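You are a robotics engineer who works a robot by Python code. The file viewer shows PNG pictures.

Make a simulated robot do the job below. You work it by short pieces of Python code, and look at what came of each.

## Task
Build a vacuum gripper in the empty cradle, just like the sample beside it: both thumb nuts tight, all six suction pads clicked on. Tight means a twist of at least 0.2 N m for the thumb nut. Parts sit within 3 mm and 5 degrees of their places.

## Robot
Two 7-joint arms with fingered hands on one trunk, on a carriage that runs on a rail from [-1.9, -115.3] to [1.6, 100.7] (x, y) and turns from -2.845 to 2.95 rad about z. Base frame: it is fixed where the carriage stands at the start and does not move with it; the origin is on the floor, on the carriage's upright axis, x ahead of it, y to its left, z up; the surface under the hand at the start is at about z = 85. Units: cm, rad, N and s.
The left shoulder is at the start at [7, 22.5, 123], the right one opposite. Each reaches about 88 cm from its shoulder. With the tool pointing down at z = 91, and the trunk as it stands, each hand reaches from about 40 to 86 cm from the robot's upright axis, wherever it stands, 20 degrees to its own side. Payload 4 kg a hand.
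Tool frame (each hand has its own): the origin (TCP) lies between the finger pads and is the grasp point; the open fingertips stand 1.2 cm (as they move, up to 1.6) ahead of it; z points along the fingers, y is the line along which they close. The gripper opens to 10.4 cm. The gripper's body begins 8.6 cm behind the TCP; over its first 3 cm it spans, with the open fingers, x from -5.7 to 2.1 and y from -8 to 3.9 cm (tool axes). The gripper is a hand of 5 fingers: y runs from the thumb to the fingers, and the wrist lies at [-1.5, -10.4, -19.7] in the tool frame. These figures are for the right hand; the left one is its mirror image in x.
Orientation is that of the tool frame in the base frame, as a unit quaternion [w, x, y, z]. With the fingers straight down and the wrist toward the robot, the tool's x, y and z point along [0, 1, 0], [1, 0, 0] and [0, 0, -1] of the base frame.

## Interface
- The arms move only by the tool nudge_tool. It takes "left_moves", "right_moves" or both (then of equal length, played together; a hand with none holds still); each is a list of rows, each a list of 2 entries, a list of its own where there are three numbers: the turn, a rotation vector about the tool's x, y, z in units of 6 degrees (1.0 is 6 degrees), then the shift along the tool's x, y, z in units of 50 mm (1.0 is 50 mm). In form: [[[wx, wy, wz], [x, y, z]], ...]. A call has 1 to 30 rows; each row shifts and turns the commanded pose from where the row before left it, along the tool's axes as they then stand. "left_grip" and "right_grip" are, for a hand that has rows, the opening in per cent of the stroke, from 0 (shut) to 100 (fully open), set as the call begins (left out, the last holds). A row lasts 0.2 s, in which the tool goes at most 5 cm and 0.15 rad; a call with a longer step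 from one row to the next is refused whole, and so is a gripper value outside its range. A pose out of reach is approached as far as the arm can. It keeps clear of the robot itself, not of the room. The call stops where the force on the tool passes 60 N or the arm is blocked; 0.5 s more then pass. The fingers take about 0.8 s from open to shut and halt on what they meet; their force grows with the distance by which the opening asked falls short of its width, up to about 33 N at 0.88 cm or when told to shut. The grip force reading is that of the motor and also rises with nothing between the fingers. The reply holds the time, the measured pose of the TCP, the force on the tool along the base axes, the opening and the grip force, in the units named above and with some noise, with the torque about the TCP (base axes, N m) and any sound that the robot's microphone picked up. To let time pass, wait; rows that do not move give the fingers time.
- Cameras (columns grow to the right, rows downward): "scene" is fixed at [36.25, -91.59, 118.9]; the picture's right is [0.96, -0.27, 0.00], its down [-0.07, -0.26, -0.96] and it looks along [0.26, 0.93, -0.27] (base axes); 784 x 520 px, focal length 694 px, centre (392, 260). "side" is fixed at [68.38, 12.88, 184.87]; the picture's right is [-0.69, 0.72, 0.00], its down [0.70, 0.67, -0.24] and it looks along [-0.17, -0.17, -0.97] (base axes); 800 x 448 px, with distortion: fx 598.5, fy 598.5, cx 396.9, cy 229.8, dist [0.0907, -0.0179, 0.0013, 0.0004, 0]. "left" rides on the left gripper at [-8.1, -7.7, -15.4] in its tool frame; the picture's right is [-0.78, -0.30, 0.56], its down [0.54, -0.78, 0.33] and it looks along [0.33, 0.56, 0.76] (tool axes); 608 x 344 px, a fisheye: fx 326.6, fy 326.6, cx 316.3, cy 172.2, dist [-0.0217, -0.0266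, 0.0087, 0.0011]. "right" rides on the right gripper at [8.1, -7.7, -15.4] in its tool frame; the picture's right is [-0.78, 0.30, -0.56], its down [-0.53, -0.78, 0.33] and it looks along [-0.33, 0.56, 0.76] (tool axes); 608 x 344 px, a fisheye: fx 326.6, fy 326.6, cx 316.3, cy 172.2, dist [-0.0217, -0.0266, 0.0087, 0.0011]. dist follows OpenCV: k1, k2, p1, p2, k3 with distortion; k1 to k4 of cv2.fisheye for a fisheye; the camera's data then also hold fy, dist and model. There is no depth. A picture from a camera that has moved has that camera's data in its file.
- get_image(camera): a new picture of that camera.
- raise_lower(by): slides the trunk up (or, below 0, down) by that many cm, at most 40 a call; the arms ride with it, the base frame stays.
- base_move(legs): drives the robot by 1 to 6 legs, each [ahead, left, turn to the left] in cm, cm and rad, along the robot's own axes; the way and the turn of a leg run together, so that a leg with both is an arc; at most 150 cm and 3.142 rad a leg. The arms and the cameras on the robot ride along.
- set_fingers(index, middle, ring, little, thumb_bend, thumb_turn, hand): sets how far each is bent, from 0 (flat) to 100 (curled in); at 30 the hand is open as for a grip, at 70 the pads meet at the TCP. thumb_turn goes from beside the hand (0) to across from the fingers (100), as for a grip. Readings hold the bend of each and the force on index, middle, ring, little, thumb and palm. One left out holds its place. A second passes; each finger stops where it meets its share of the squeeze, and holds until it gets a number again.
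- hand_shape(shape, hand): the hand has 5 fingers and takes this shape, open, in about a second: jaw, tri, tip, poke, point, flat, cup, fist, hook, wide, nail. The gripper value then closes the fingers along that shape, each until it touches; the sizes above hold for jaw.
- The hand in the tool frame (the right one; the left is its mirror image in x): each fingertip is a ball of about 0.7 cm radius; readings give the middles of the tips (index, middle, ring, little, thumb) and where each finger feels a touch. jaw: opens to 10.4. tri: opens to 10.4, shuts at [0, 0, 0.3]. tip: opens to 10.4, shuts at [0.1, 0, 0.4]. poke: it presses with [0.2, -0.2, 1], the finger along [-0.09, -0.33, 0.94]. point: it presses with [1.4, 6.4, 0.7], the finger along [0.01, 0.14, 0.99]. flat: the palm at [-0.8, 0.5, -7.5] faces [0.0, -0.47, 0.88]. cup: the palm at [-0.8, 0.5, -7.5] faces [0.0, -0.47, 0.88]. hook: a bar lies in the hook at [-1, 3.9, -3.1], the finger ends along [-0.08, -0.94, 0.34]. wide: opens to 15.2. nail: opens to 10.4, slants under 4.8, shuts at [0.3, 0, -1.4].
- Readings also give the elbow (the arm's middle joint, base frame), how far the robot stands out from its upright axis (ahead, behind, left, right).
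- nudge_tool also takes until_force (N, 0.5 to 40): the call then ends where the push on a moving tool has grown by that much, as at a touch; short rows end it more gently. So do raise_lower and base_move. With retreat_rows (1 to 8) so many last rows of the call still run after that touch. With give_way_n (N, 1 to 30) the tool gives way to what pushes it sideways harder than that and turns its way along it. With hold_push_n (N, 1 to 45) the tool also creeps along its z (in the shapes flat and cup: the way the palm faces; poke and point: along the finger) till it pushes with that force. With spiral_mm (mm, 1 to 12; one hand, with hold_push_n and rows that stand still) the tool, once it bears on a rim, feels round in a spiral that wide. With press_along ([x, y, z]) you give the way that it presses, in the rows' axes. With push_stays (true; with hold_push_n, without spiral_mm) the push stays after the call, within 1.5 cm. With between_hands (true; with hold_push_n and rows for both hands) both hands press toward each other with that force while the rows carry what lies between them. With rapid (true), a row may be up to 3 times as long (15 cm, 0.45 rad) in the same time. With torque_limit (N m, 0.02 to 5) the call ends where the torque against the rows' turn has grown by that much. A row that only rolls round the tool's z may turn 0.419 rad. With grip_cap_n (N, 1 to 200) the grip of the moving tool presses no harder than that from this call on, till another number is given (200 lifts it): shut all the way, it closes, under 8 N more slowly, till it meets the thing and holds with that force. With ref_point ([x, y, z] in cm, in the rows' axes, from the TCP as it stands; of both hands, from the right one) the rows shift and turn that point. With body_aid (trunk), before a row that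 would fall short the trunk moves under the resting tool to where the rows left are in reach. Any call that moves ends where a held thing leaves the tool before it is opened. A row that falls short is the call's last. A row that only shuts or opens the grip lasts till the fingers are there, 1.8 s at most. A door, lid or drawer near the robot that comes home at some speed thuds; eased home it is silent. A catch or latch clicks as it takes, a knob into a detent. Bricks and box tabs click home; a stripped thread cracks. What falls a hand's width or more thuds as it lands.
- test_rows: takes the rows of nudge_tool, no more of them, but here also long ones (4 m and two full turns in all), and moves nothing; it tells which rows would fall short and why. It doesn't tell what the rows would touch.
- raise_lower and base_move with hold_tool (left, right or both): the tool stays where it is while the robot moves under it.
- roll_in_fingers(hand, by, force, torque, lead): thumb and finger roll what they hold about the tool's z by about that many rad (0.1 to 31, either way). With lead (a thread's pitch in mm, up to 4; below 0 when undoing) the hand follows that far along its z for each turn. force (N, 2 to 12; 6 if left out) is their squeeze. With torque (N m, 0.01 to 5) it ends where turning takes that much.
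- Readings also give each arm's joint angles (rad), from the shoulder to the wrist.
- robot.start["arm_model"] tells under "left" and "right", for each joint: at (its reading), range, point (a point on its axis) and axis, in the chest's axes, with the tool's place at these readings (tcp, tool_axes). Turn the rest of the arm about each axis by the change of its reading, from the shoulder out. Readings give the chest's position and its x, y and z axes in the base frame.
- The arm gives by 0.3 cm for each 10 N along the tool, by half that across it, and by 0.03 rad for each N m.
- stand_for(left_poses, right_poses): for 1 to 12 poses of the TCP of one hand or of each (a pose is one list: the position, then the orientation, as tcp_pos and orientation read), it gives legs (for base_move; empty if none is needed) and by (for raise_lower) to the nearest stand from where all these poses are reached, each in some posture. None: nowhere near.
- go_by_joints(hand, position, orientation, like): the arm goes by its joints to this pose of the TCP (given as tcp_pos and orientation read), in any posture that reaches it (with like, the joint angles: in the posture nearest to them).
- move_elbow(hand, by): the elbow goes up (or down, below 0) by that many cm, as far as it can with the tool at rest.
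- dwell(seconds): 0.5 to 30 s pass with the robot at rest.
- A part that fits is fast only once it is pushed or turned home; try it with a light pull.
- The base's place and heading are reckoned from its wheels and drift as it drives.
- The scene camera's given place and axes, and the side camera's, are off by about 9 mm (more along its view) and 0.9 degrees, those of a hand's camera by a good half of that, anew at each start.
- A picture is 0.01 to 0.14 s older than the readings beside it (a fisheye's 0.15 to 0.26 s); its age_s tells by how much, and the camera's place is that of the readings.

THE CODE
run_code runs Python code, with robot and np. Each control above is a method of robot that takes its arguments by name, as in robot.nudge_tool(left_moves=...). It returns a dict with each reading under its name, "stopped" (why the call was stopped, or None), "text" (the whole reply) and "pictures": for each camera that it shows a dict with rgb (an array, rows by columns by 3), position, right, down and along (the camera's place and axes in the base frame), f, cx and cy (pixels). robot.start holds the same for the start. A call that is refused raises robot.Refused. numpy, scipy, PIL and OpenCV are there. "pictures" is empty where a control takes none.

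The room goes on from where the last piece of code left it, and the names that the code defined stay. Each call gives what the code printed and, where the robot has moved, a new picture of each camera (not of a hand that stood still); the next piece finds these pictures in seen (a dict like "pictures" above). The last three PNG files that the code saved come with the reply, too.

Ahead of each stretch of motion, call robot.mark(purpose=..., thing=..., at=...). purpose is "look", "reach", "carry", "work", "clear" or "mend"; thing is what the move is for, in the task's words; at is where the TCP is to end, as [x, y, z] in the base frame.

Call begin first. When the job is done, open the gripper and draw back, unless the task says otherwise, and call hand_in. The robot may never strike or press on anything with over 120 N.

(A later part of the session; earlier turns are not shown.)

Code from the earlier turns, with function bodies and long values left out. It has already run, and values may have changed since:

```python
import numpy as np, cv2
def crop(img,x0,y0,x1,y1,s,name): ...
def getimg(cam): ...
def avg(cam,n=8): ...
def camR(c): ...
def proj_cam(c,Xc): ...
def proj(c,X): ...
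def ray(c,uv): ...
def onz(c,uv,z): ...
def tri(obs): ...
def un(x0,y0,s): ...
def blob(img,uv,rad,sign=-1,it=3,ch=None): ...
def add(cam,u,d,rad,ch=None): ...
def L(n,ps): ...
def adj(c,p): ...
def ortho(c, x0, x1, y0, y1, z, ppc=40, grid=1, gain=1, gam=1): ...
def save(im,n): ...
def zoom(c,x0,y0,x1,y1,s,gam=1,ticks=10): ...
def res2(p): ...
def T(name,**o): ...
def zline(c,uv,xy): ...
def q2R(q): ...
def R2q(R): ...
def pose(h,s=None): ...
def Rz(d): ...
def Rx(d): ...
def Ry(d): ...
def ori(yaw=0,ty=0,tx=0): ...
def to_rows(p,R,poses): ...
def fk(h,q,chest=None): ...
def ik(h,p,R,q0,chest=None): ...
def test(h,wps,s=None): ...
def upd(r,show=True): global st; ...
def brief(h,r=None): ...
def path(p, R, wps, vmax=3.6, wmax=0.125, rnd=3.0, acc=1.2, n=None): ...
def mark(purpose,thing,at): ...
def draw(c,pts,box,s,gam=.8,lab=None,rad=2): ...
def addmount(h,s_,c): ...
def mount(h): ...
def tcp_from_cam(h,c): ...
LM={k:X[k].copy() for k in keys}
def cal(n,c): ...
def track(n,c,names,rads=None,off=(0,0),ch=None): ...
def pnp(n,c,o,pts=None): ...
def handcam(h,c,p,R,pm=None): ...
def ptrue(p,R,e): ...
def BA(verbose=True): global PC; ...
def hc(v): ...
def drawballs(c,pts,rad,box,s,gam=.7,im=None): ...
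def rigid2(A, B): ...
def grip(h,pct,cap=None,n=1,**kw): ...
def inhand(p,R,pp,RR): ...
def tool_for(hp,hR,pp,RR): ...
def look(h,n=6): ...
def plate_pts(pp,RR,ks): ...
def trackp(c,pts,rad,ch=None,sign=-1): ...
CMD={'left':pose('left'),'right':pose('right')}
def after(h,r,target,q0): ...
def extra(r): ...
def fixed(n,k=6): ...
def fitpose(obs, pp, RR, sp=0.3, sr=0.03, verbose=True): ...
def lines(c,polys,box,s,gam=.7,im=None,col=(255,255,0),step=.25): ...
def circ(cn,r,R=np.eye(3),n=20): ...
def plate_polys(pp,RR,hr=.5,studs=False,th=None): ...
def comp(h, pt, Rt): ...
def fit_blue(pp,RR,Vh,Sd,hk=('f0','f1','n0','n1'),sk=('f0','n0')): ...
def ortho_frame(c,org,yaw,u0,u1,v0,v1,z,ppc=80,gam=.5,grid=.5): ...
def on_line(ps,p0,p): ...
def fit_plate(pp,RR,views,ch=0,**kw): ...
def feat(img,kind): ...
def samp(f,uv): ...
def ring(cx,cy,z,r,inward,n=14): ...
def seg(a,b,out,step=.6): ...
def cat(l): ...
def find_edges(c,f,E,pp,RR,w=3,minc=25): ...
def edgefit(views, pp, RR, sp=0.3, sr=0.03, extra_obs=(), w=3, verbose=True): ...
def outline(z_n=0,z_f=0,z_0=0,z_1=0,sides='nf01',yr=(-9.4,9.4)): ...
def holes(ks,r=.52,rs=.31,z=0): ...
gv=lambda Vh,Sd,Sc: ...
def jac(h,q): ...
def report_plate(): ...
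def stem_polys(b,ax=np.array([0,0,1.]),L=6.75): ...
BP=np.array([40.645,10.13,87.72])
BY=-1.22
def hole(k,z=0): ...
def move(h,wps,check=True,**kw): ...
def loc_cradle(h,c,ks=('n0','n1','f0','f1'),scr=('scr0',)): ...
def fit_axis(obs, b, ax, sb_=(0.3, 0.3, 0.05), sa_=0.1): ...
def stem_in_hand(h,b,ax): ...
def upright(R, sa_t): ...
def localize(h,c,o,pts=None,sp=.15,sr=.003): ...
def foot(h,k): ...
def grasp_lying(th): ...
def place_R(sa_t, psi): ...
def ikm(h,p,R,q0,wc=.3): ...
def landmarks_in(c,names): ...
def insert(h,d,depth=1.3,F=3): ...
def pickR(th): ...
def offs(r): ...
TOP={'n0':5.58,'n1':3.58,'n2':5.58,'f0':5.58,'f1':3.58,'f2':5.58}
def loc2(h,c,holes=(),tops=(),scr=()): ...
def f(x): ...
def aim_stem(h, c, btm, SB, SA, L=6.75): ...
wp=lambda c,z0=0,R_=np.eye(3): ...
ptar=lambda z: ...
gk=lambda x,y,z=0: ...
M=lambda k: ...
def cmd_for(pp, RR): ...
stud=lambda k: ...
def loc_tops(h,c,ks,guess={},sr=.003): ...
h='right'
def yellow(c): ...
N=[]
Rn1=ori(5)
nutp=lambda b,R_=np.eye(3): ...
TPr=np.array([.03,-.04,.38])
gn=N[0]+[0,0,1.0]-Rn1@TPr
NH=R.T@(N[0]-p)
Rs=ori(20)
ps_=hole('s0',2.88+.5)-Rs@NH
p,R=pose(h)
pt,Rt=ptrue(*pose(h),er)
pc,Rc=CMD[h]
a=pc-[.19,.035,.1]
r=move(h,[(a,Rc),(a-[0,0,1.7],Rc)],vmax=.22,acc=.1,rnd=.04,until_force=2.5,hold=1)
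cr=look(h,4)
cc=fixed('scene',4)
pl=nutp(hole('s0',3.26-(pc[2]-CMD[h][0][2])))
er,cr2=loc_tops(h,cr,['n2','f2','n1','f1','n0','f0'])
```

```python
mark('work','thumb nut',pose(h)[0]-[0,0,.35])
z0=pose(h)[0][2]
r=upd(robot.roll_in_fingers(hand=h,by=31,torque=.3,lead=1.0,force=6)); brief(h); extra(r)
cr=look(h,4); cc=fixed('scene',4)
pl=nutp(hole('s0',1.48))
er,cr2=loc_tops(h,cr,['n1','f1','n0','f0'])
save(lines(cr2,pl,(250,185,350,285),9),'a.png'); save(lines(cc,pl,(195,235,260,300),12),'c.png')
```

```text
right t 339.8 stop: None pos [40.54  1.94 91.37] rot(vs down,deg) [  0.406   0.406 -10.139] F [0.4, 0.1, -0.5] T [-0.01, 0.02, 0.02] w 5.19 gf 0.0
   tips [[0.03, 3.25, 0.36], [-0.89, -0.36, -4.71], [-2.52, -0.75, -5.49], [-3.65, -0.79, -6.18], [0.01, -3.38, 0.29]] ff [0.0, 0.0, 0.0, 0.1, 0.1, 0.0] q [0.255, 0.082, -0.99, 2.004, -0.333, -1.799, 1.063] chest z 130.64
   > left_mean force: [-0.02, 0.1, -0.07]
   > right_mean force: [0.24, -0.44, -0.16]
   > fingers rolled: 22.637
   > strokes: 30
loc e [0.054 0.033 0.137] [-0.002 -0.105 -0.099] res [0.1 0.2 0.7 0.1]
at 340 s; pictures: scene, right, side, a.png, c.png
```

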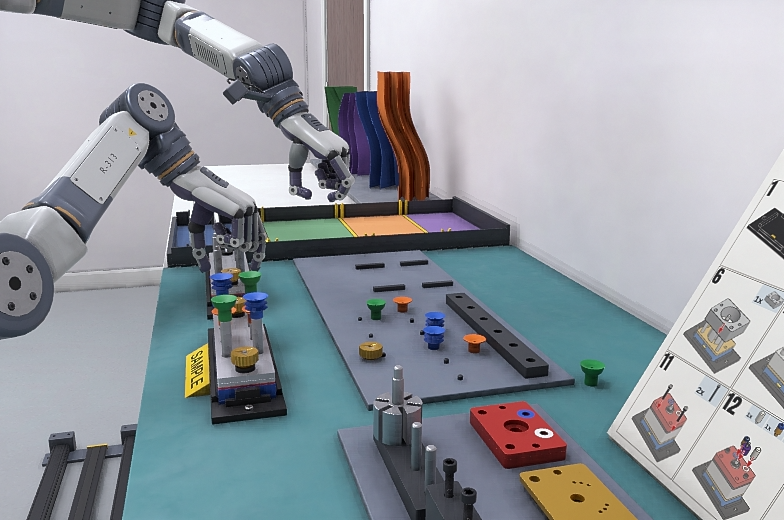

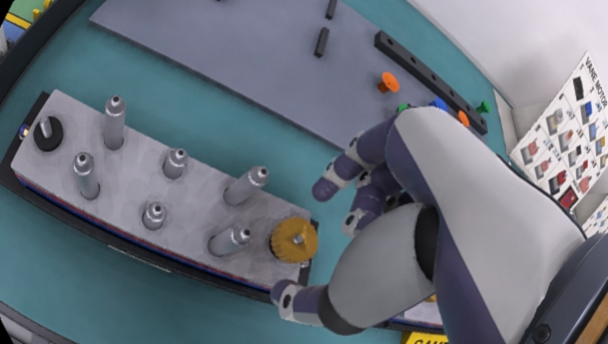

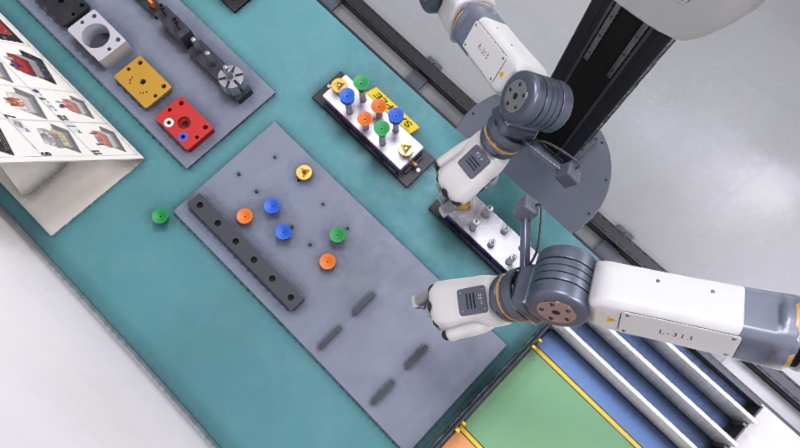

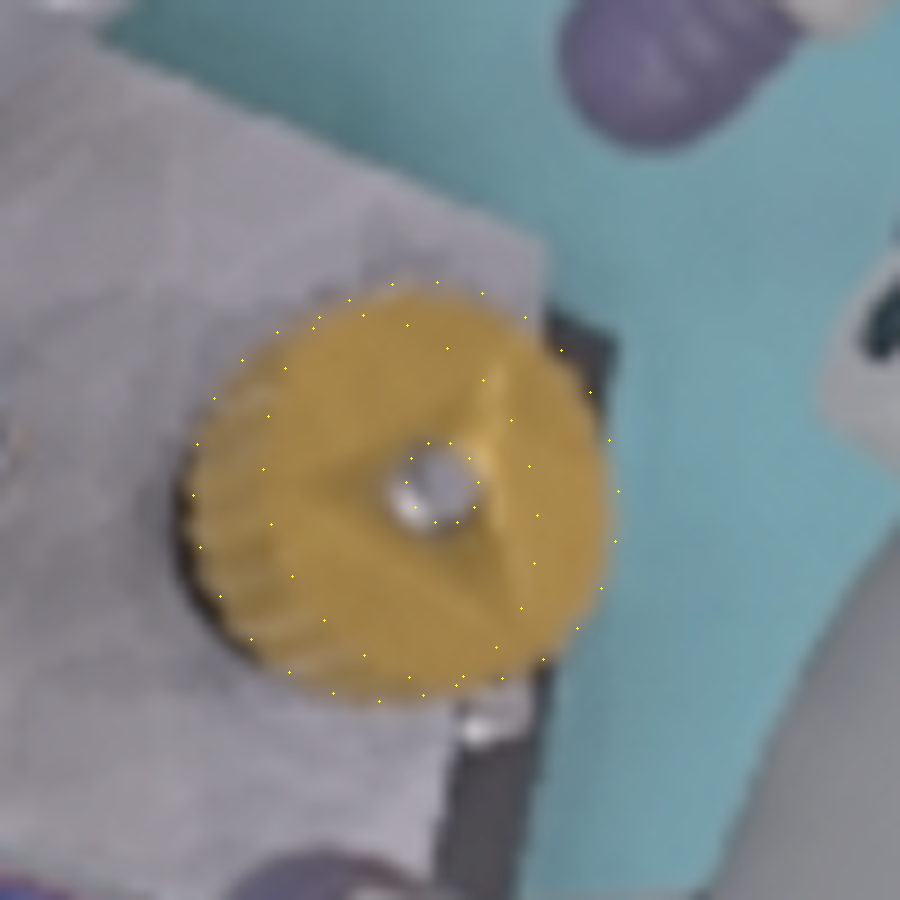

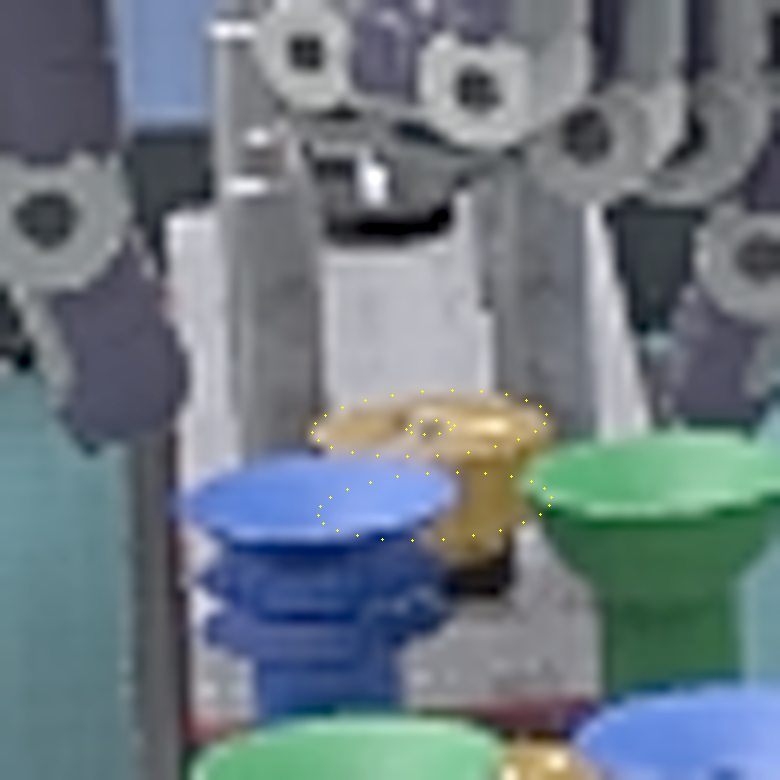

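```python
print(r['text'])
cs=fixed('side',6); cc=fixed('scene',6); cl=look('left',4)
pl=plate_polys(BP+[0,0,1.03],Rz(BY))[:1]+[circ(hole(k,TOP[k]-.03),.25,np.eye(3),10) for k in TOP]+[circ(LM['scr0'],.4,np.eye(3),10)]
save(lines(cs,pl,(420,170,560,300),8),'a.png'); save(lines(cc,pl,(195,215,270,320),10),'b.png'); save(lines(cr2,pl,(0,60,340,320),4),'c.png')
```

```text
time_s: 339.8
left_tcp_pos: [55.05, 12.1, 97.18]
left_orientation: [-0.001, 0.906, 0.423, 0.003]
left_wrist_force: [-0.7, -0.5, 0.2]
left_mean force: [-0.02, 0.1, -0.07]
left_ft_torque: [-0.03, -0.02, -0.02]
left_width: 2.83
left_gripper_force: 0.0
left_shape: nail
left_bend: [71.0, 93.0, 95.0, 96.0, 50.0, 100.0]
left_finger forces: [0.1, 0.0, 0.0, 0.0, 0.0, 0.1]
left_fingertips: [[-0.2, 2.2, -1.38], [0.96, -0.37, -4.63], [2.49, -0.74, -5.59], [3.61, -0.71, -6.19], [-0.27, -2.19, -1.56]]
left_joint angles: [1.438, 0.806, -1.817, 1.838, 1.025, -0.689, 0.585]
left_elbow: [31.6, 45.45, 126.79]
right_tcp_pos: [40.54, 1.94, 91.37]
right_orientation: [-0.005, 0.767, 0.642, 0.0]
right_wrist_force: [0.4, 0.1, -0.5]
right_mean force: [0.24, -0.44, -0.16]
right_ft_torque: [-0.01, 0.02, 0.02]
right_width: 5.19
right_gripper_force: 0.0
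right_shape: tip
right_bend: [50.0, 93.0, 95.0, 96.0, 50.0, 100.0]
right_finger forces: [0.0, 0.0, 0.0, 0.1, 0.1, 0.0]
right_fingertips: [[0.03, 3.25, 0.36], [-0.89, -0.36, -4.71], [-2.52, -0.75, -5.49], [-3.65, -0.79, -6.18], [0.01, -3.38, 0.29]]
right_joint angles: [0.255, 0.082, -0.99, 2.004, -0.333, -1.799, 1.063]
right_elbow: [16.52, -23.77, 98.08]
trunk travel left (down, up): [-80.0, 14.0]
robot x, y, heading: [-0.14, -0.08, -0.0]
stands out: [60.8, 22.8, 122.9, 137.5]
chest position: [-0.02, 0.03, 130.64]
chest axes: [[1.0, 0.0, 0.0], [0.0, 1.0, 0.0], [0.0, 0.0, 1.0]]
fingers rolled: 22.637
strokes: 30
at 340 s; pictures: a.png, b.png, c.png
```

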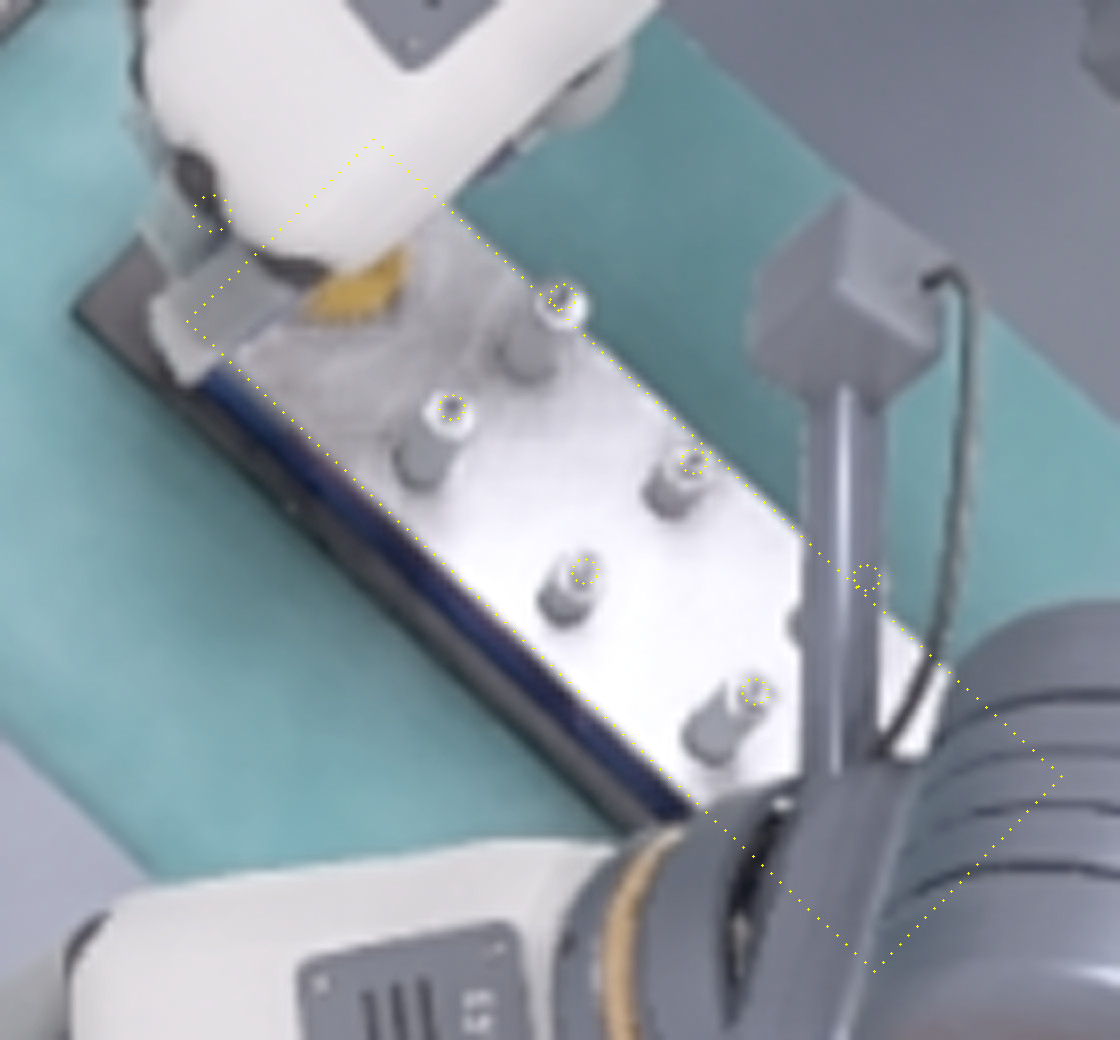

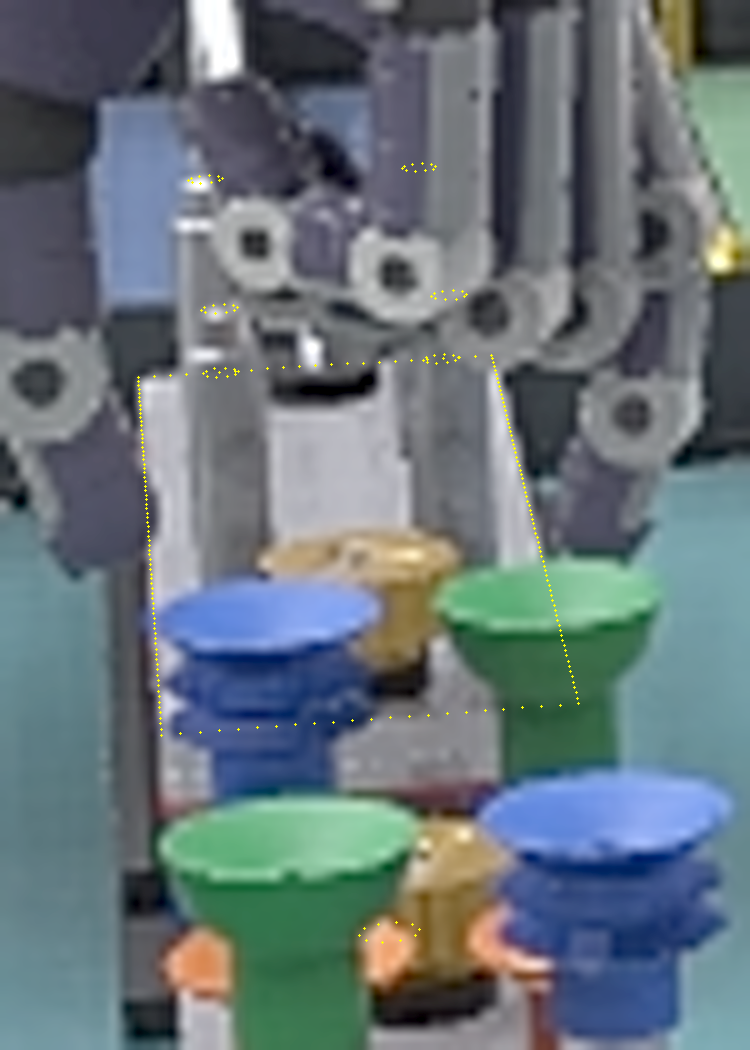

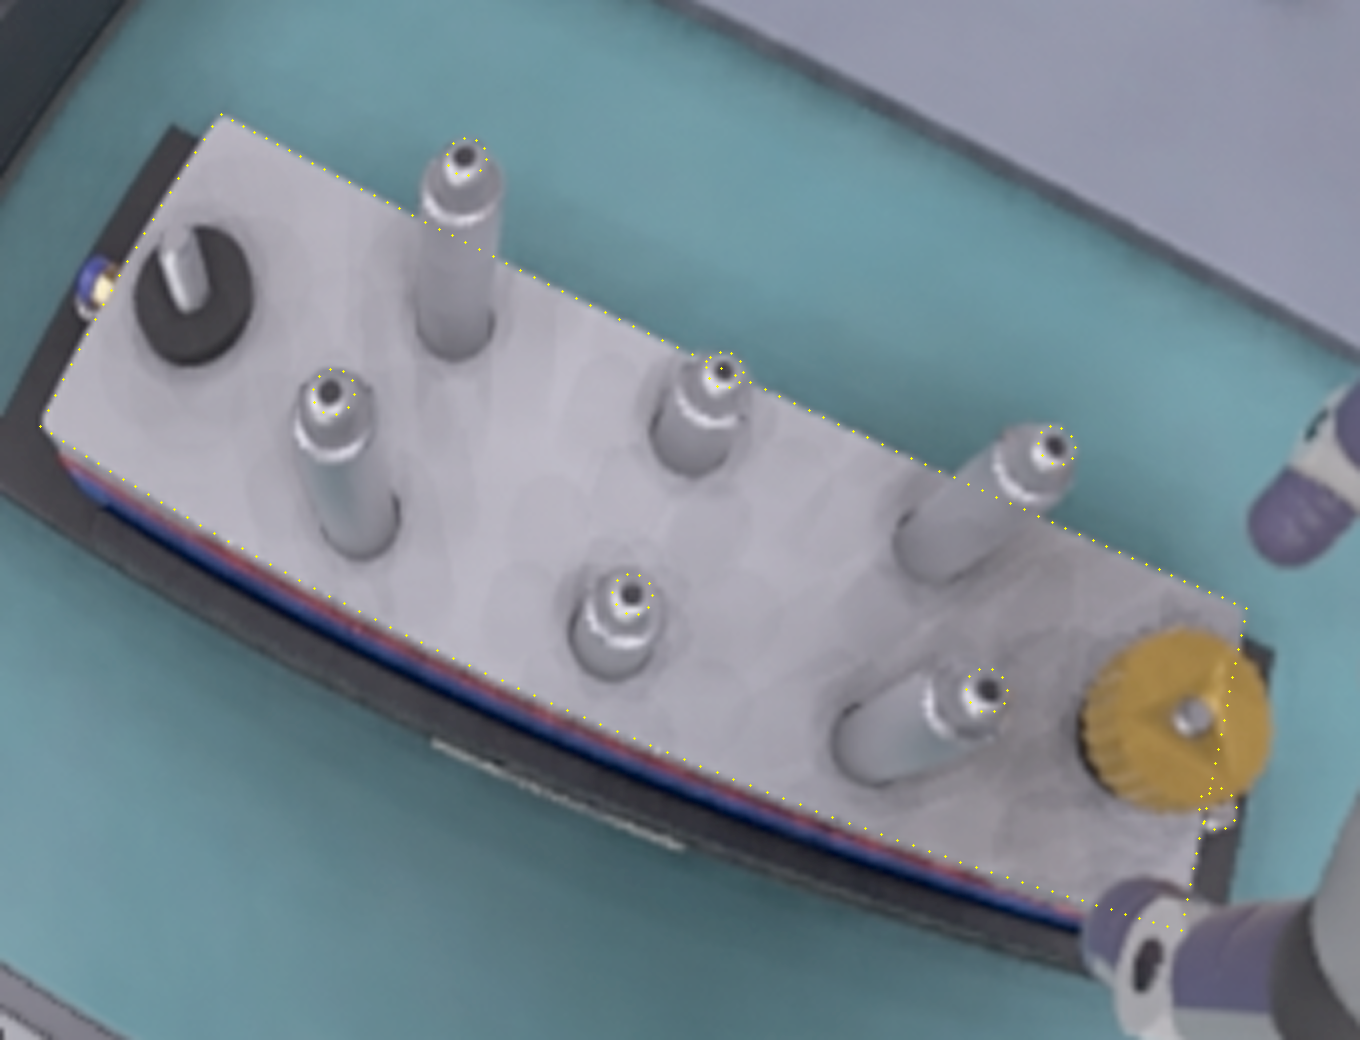

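```python
CMD[h]=pose(h); p,R=pose(h); off=-er[:3]   # reading minus truth
ax0=hole('s0')*[1,1,0]+[-.02,-.02,0]
def nutpose(ax_,yaw,z,off,TP): R_=ori(yaw); return ax_+[0,0,z]+off-R_@TP,R_
TPr=np.array([.0,-.02,.34])
w0=nutpose(ax0,32,90.15,off,TPr)
print(test(h,[w0,nutpose(ax0,-18,90.15,off,TPr)]))
r=move(h,[w0],grip=34,vmax=1.5,acc=.8,wmax=.14)
r=grip(h,0,cap=22); print(r.get('right_touch'))
def twist(h,y0,y1,ax_,z,off,TP,step,lim):
    p,R=CMD[h]; n=int(np.ceil(np.radians(abs(y1-y0))/step)); ps=[]
    c0=p+R@TP
    for i in range(1,n+1):
        R_=Rz((y1-y0)*i/n)@R; ps.append((c0-R_@TP-[0,0,.1*abs(y1-y0)/360*i/n],R_))
    r=upd(robot.nudge_tool(**{h+'_moves':to_rows(p,R,ps)},torque_limit=lim))
    CMD[h]=pose(h) if r['stopped'] else ps[-1]; brief(h); extra(r); return r
r=twist(h,32,-16,ax0,90.15,off,TPr,.055,.27)
cr=look(h,3); save(zoom(cr,240,170,370,300,7,.7),'a.png')
```

```text
every row is in reach
right fingertips at the last pose, as now bent (base frame): [[43.6, 1.1, 90.0], [39.9, 1.4, 95.1], [39.0, 0.0, 95.9], [38.5, -1.1, 96.6], [37.2, 3.2, 90.1]]
right t 341.7 stop: None pos [40.43  2.25 90.58] rot(vs down,deg) [ 0.082 -0.41  32.258] F [-0.2, 0.3, 0.6] T [0.03, 0.0, -0.02] w 3.53 gf 0.0
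   tips [[-0.02, 2.53, 0.38], [-0.9, -0.42, -4.72], [-2.52, -0.75, -5.49], [-3.66, -0.81, -6.0], [-0.08, -2.57, 0.29]] ff [0.0, 0.0, 0.0, 0.0, 0.1, 0.1] q [0.361, 0.347, -1.012, 2.075, 0.162, -1.384, 0.579] chest z 130.59
   err [0.013 0.161 0.227] [ 0.189 -0.367  0.258]
right t 343.3 stop: None pos [40.35  2.27 90.45] rot(vs down,deg) [ 0.164 -0.492 32.258] F [-2.4, 0.7, -0.7] T [0.02, 0.02, -0.03] w 2.09 gf 18.5
   tips [[0.14, 1.64, 0.35], [-0.83, -0.33, -5.29], [-2.54, -0.83, -6.12], [-3.57, -0.82, -6.62], [-0.06, -1.63, 0.35]] ff [17.5, 0.0, 0.0, 0.0, 19.4, 0.1] q [0.361, 0.347, -1.014, 2.075, 0.162, -1.384, 0.579] chest z 130.59
[[-0.03, 1.33, 0.38], None, None, None, [-0.13, -1.2, 0.32]]
right t 347.4 stop: stopped in row 13 (right hand): the held thing left the tool; the commanded pose is now the measured one pos [41.05  2.84 90.81] rot(vs down,deg) [ 0.648 -0.648 -0.324] F [4.9, 7.1, -1.4] T [0.02, 0.0, 0.02] w 0.75 gf 22.1
   tips [[0.12, 0.68, 0.11], [-0.7, -0.11, -5.88], [-2.55, -0.48, -6.67], [-3.66, -0.58, -7.13], [1.12, 0.56, -0.43]] ff [0.1, 0.0, 0.0, 0.0, 0.0, 0.0] q [0.267, 0.134, -1.004, 2.012, -0.253, -1.676, 0.97] chest z 130.48
   > stopped in row 13 (right hand): the held thing left the tool; the commanded pose is now the measured one
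at 348 s; pictures: scene, right, side, a.png
```

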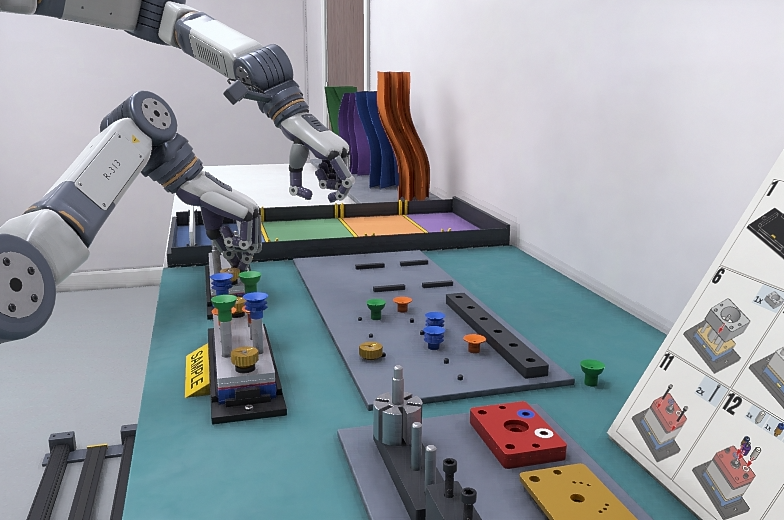

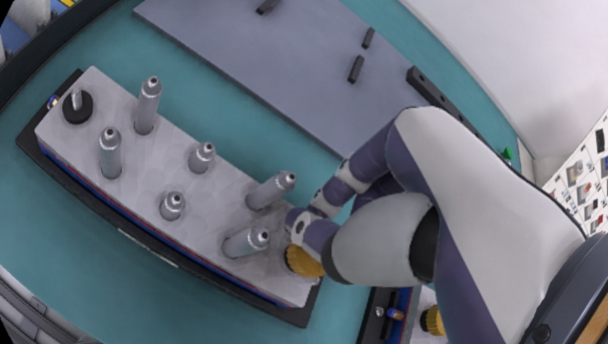

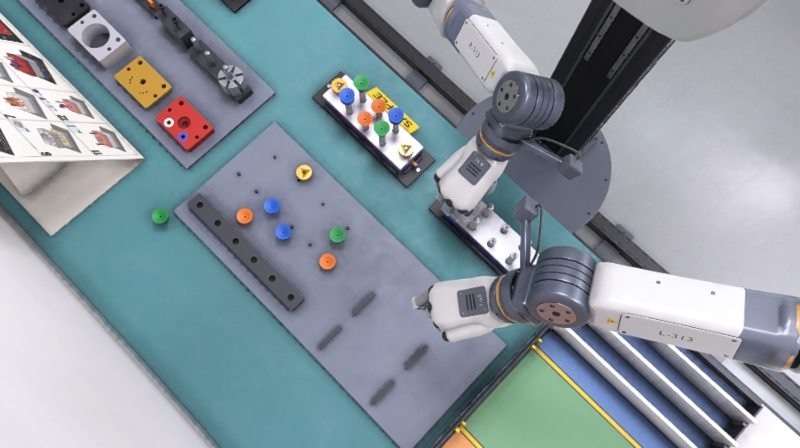

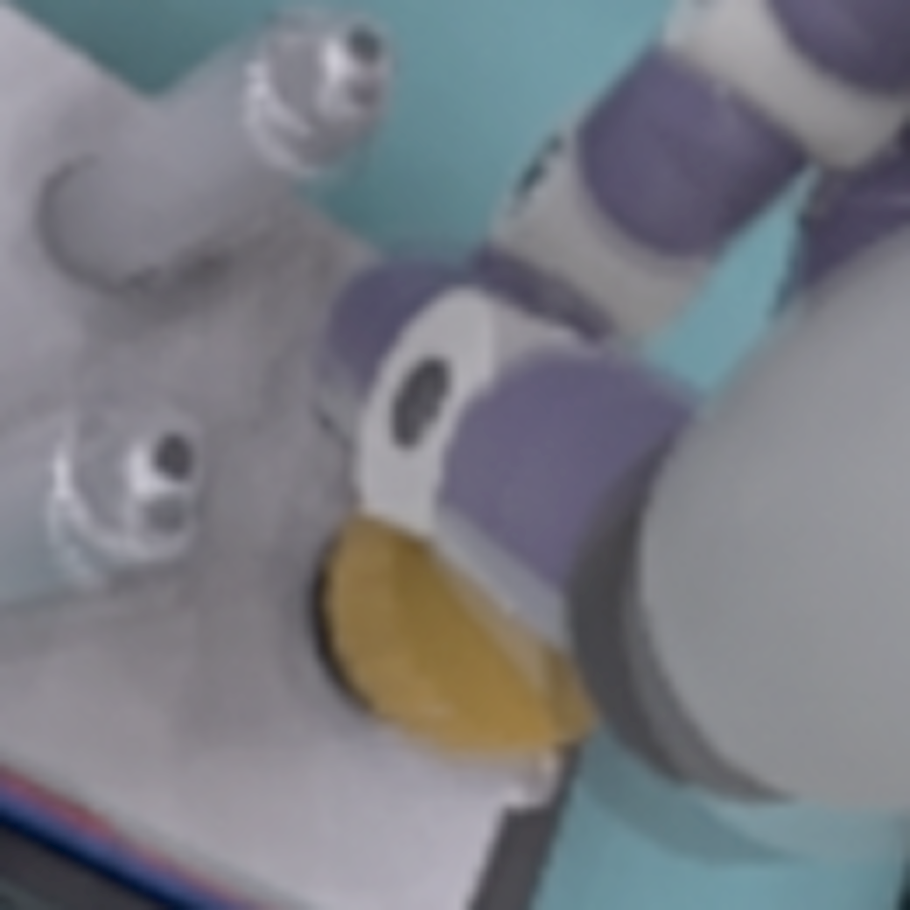

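```python
pc,Rc=CMD[h]
mark('mend','thumb nut',pc+[0,0,2])
r=move(h,[(pc+[0,0,2.2],Rc)],grip=40,vmax=1.,acc=.5,hold=3); print(r.get('right_touch'))
cr=look(h,5); cc=fixed('scene',5)
er,cr2=loc_tops(h,cr,['n1','f1','n0','f0','n2','f2'])
save(lines(cr2,nutp(hole('s0',1.42)),(220,185,350,315),8),'a.png'); save(lines(cc,nutp(hole('s0',1.42)),(195,235,260,300),12),'c.png')
```

```text
right t 349.9 stop: None pos [40.83  2.82 92.92] rot(vs down,deg) [ 0.648 -0.486 -0.162] F [0.1, -0.1, 0.2] T [0.01, 0.01, 0.01] w 4.11 gf 0.1
   tips [[-0.01, 2.72, 0.36], [-0.93, -0.42, -4.74], [-2.53, -0.69, -5.51], [-3.61, -0.79, -6.2], [0.06, -2.92, 0.26]] ff [0.1, 0.0, 0.1, 0.0, 0.0, 0.0] q [0.288, 0.115, -0.991, 2.054, -0.244, -1.747, 0.941] chest z 130.5
   err [-0.22 -0.02 -0.09] [-0.     0.161  0.163]
   > left_mean force: [-0.05, -0.05, -0.16]
   > right_mean force: [0.09, 0.14, 0.09]
None
loc e [ 0.017 -0.053  0.016] [ 0.11  -0.128 -0.123] res [0.2 1.  0.2 0.3 0.3 0.2]
at 350 s; pictures: scene, right, side, a.png, c.png
```

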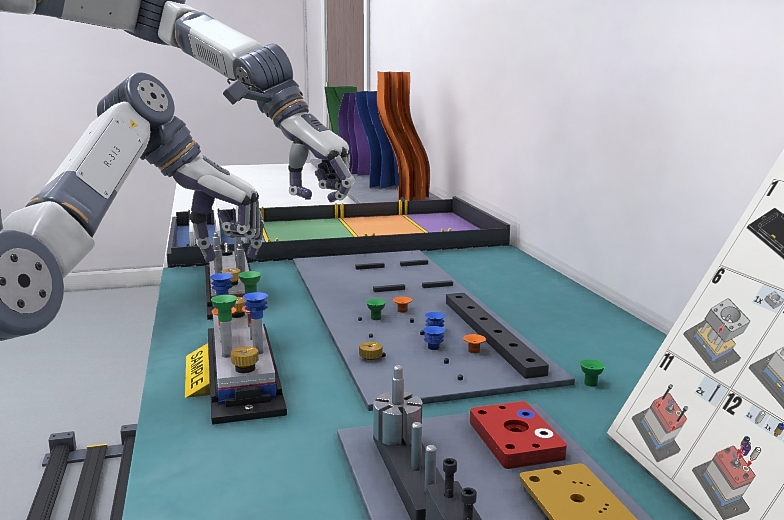

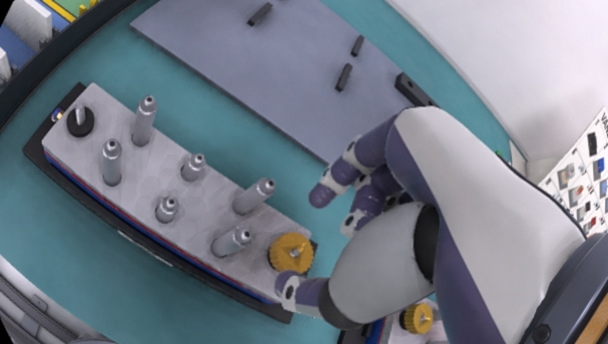

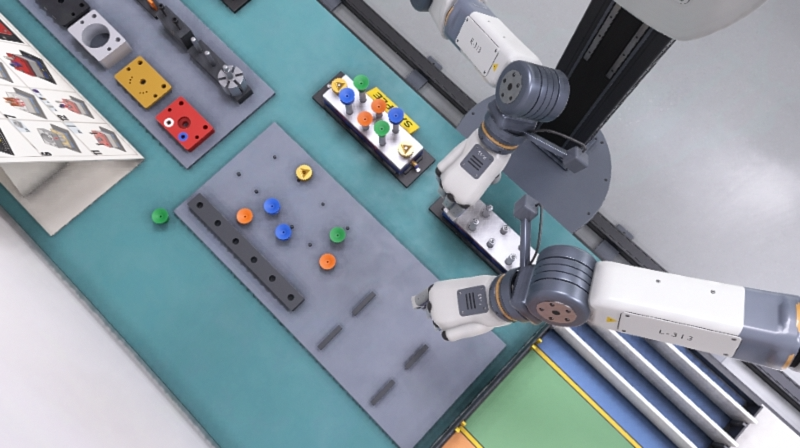

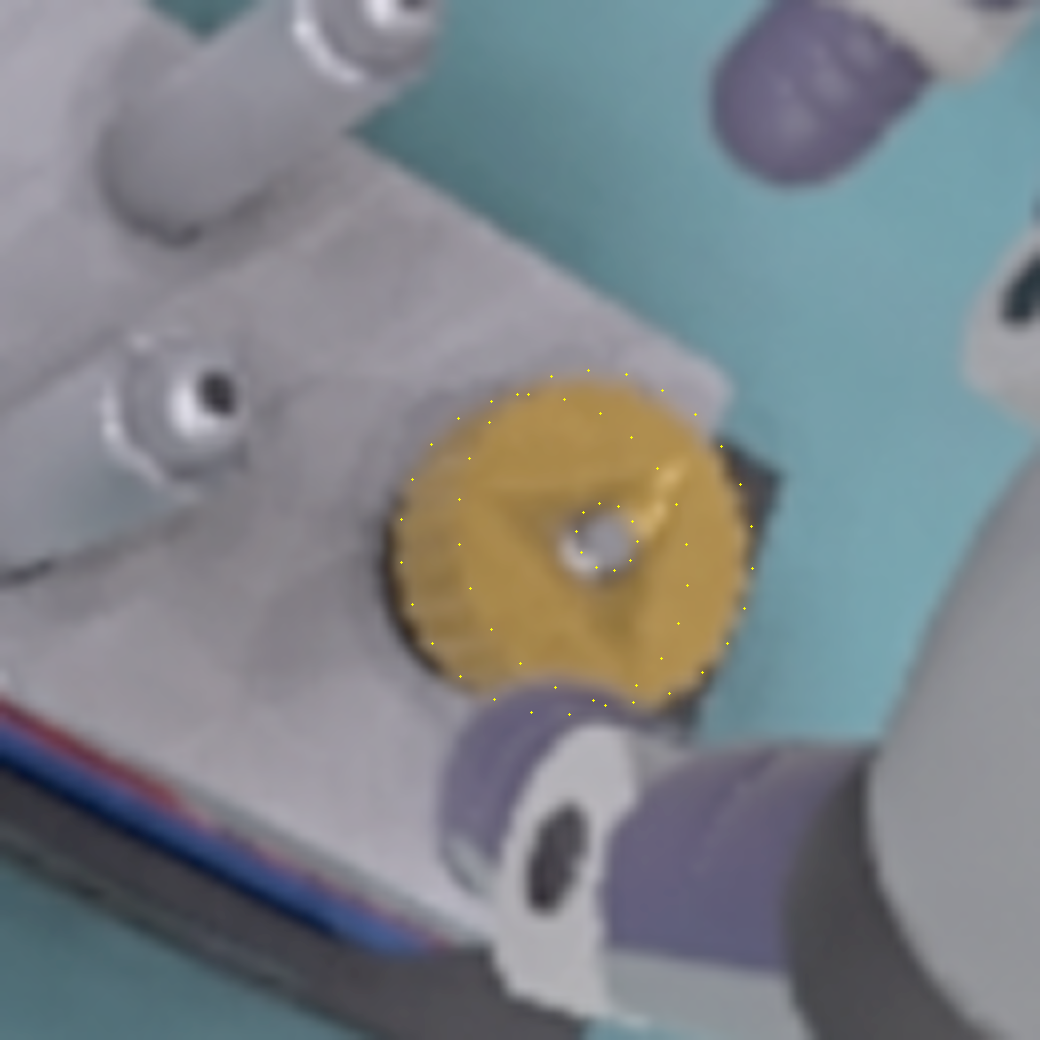

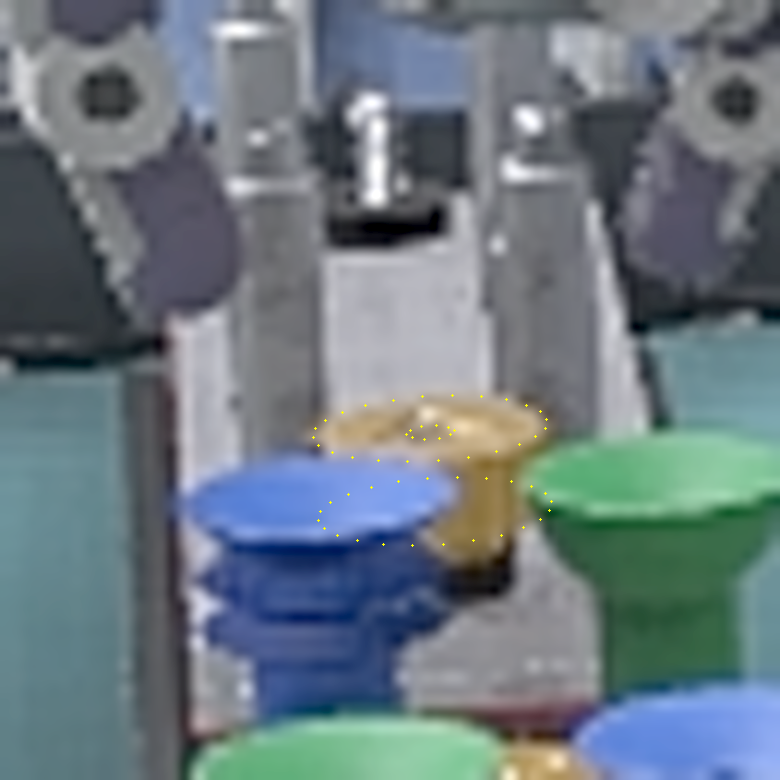

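```python
upd(robot.hand_shape(shape='tri',hand=h))
CMD[h]=pose(h); off=-er[:3]; TP3=np.array([0,.15,.36])
ax0=hole('s0')*[1,1,0]+[-.04,.03,0]
w0=nutpose(ax0,20,90.08,off,TP3)
mark('work','thumb nut',w0[0])
r=move(h,[(w0[0]+[0,0,1.2],ori(17)),w0],grip=33,vmax=1.,acc=.5,wmax=.1,pre=1,rnd=.5)
r=grip(h,0,cap=20); print(r.get('right_touch'))
r=twist(h,20,6,ax0,90.1,off,TP3,.05,.27); print(r.get('right_touch'))
cr=look(h,3); save(zoom(cr,240,170,370,300,7,.7),'a.png')
```

```text
right t 354.5 stop: None pos [40.27  2.13 90.56] rot(vs down,deg) [ 0.081 -0.244 20.11 ] F [-0.7, -0.4, -0.6] T [-0.02, -0.01, -0.01] w 3.54 gf 0.1
   tips [[0.87, 2.38, 0.42], [-0.94, 2.41, 0.38], [-2.53, -0.69, -5.51], [-3.61, -0.79, -6.2], [0.05, -2.43, 0.32]] ff [0.1, 0.0, 0.0, 0.1, 0.0, 0.0] q [0.297, 0.274, -0.995, 2.079, -0.017, -1.501, 0.717] chest z 130.5
   err [-0.007 -0.034  0.136] [ 0.122 -0.225  0.11 ]
right t 356.2 stop: None pos [40.3   2.16 90.55] rot(vs down,deg) [-0.081 -0.244 20.044] F [0.6, 0.6, 0.7] T [0.0, 0.02, -0.03] w 2.18 gf 13.6
   tips [[0.86, 1.73, 0.41], [-0.94, 1.84, 0.36], [-2.51, -0.69, -5.95], [-3.6, -0.77, -6.69], [0.01, -1.67, 0.21]] ff [6.7, 4.3, 0.0, 0.0, 11.3, 0.0] q [0.297, 0.272, -0.995, 2.079, -0.017, -1.501, 0.719] chest z 130.5
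[[0.75, 1.3, 0.36], [-0.57, 1.54, 0.28], None, None, [-0.02, -1.1, 0.2]]
right t 357.6 stop: None pos [40.3   2.27 90.41] rot(vs down,deg) [ 0.    -0.324  6.162] F [0.1, 3.1, 0.3] T [0.06, 0.0, 0.12] w 1.94 gf 19.9
   tips [[1.0, 1.61, 0.43], [-0.83, 1.93, 0.34], [-2.43, -0.5, -6.59], [-3.67, -0.57, -6.96], [-0.25, -1.52, 0.18]] ff [11.0, 7.7, 0.1, 0.0, 16.4, 0.0] q [0.25, 0.18, -0.993, 2.051, -0.202, -1.625, 0.874] chest z 130.55
[[0.71, 1.17, 0.38], [-0.67, 1.56, 0.43], None, None, [-0.2, -1.14, 0.15]]
at 358 s; pictures: scene, right, side, a.png
```

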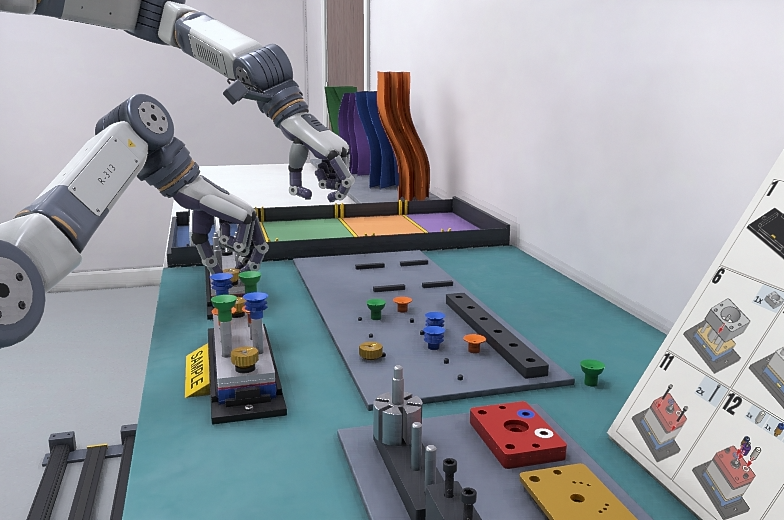

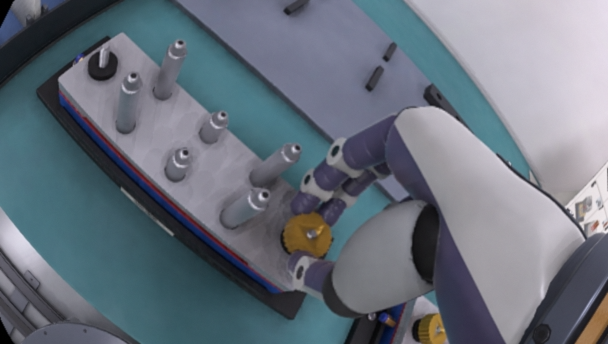

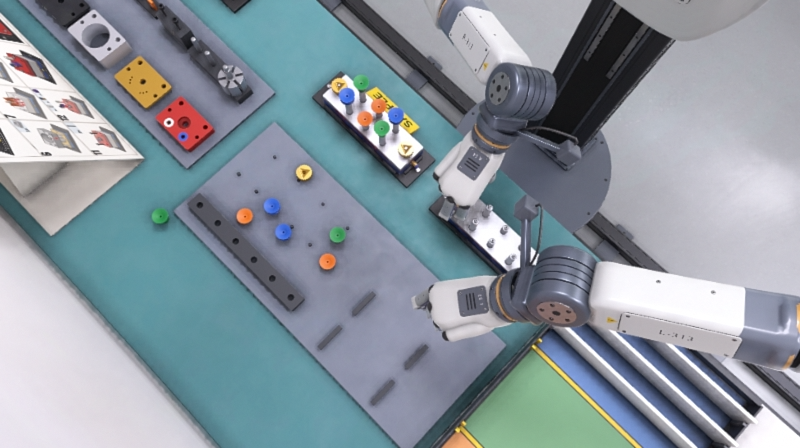

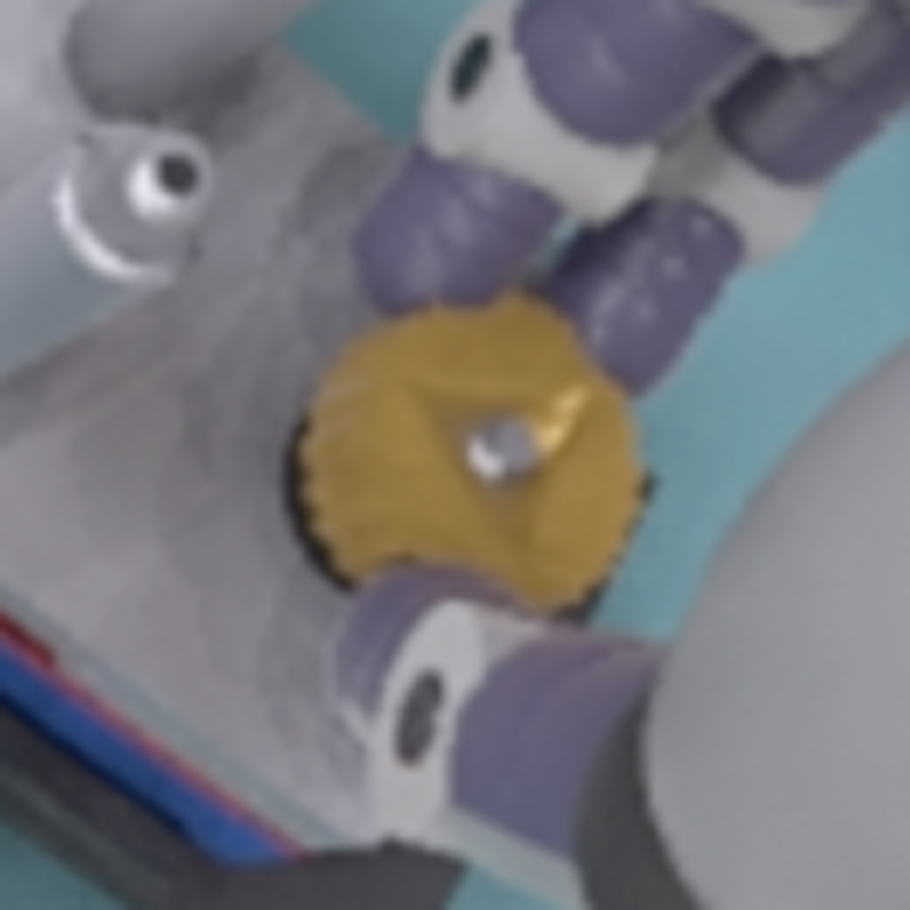

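```python
def tq(r): print('   TORQUE z',r[h+'_ft_torque'],'F',r[h+'_wrist_force'],r.get(h+'_touch'))
r=twist(h,6,-5,ax0,90.1,off,TP3,.045,.16); tq(r)
cr=look(h,3); save(zoom(cr,240,170,370,300,7,.7),'a.png')
```

```text
right t 359.7 stop: stopped in row 5 (right hand): the torque grew by the amount asked; the commanded pose is now the measured one pos [40.29  2.25 90.41] rot(vs down,deg) [-0.162 -0.486 -4.134] F [0.9, 2.1, 0.0] T [0.04, 0.0, 0.25] w 1.81 gf 20.3
   tips [[1.0, 1.61, 0.43], [-0.95, 1.85, 0.38], [-2.43, -0.5, -6.59], [-3.67, -0.57, -6.96], [-0.16, -1.43, 0.17]] ff [15.2, 8.8, 0.0, 0.0, 19.6, 0.1] q [0.234, 0.117, -1.0, 2.014, -0.316, -1.717, 0.997] chest z 130.49
   > stopped in row 5 (right hand): the torque grew by the amount asked; the commanded pose is now the measured one
   TORQUE z [0.04, 0.0, 0.25] F [0.9, 2.1, 0.0] [[0.74, 1.27, 0.49], [-0.72, 1.46, 0.36], None, None, [0.08, -1.13, 0.3]]
at 360 s; pictures: scene, right, side, a.png
```

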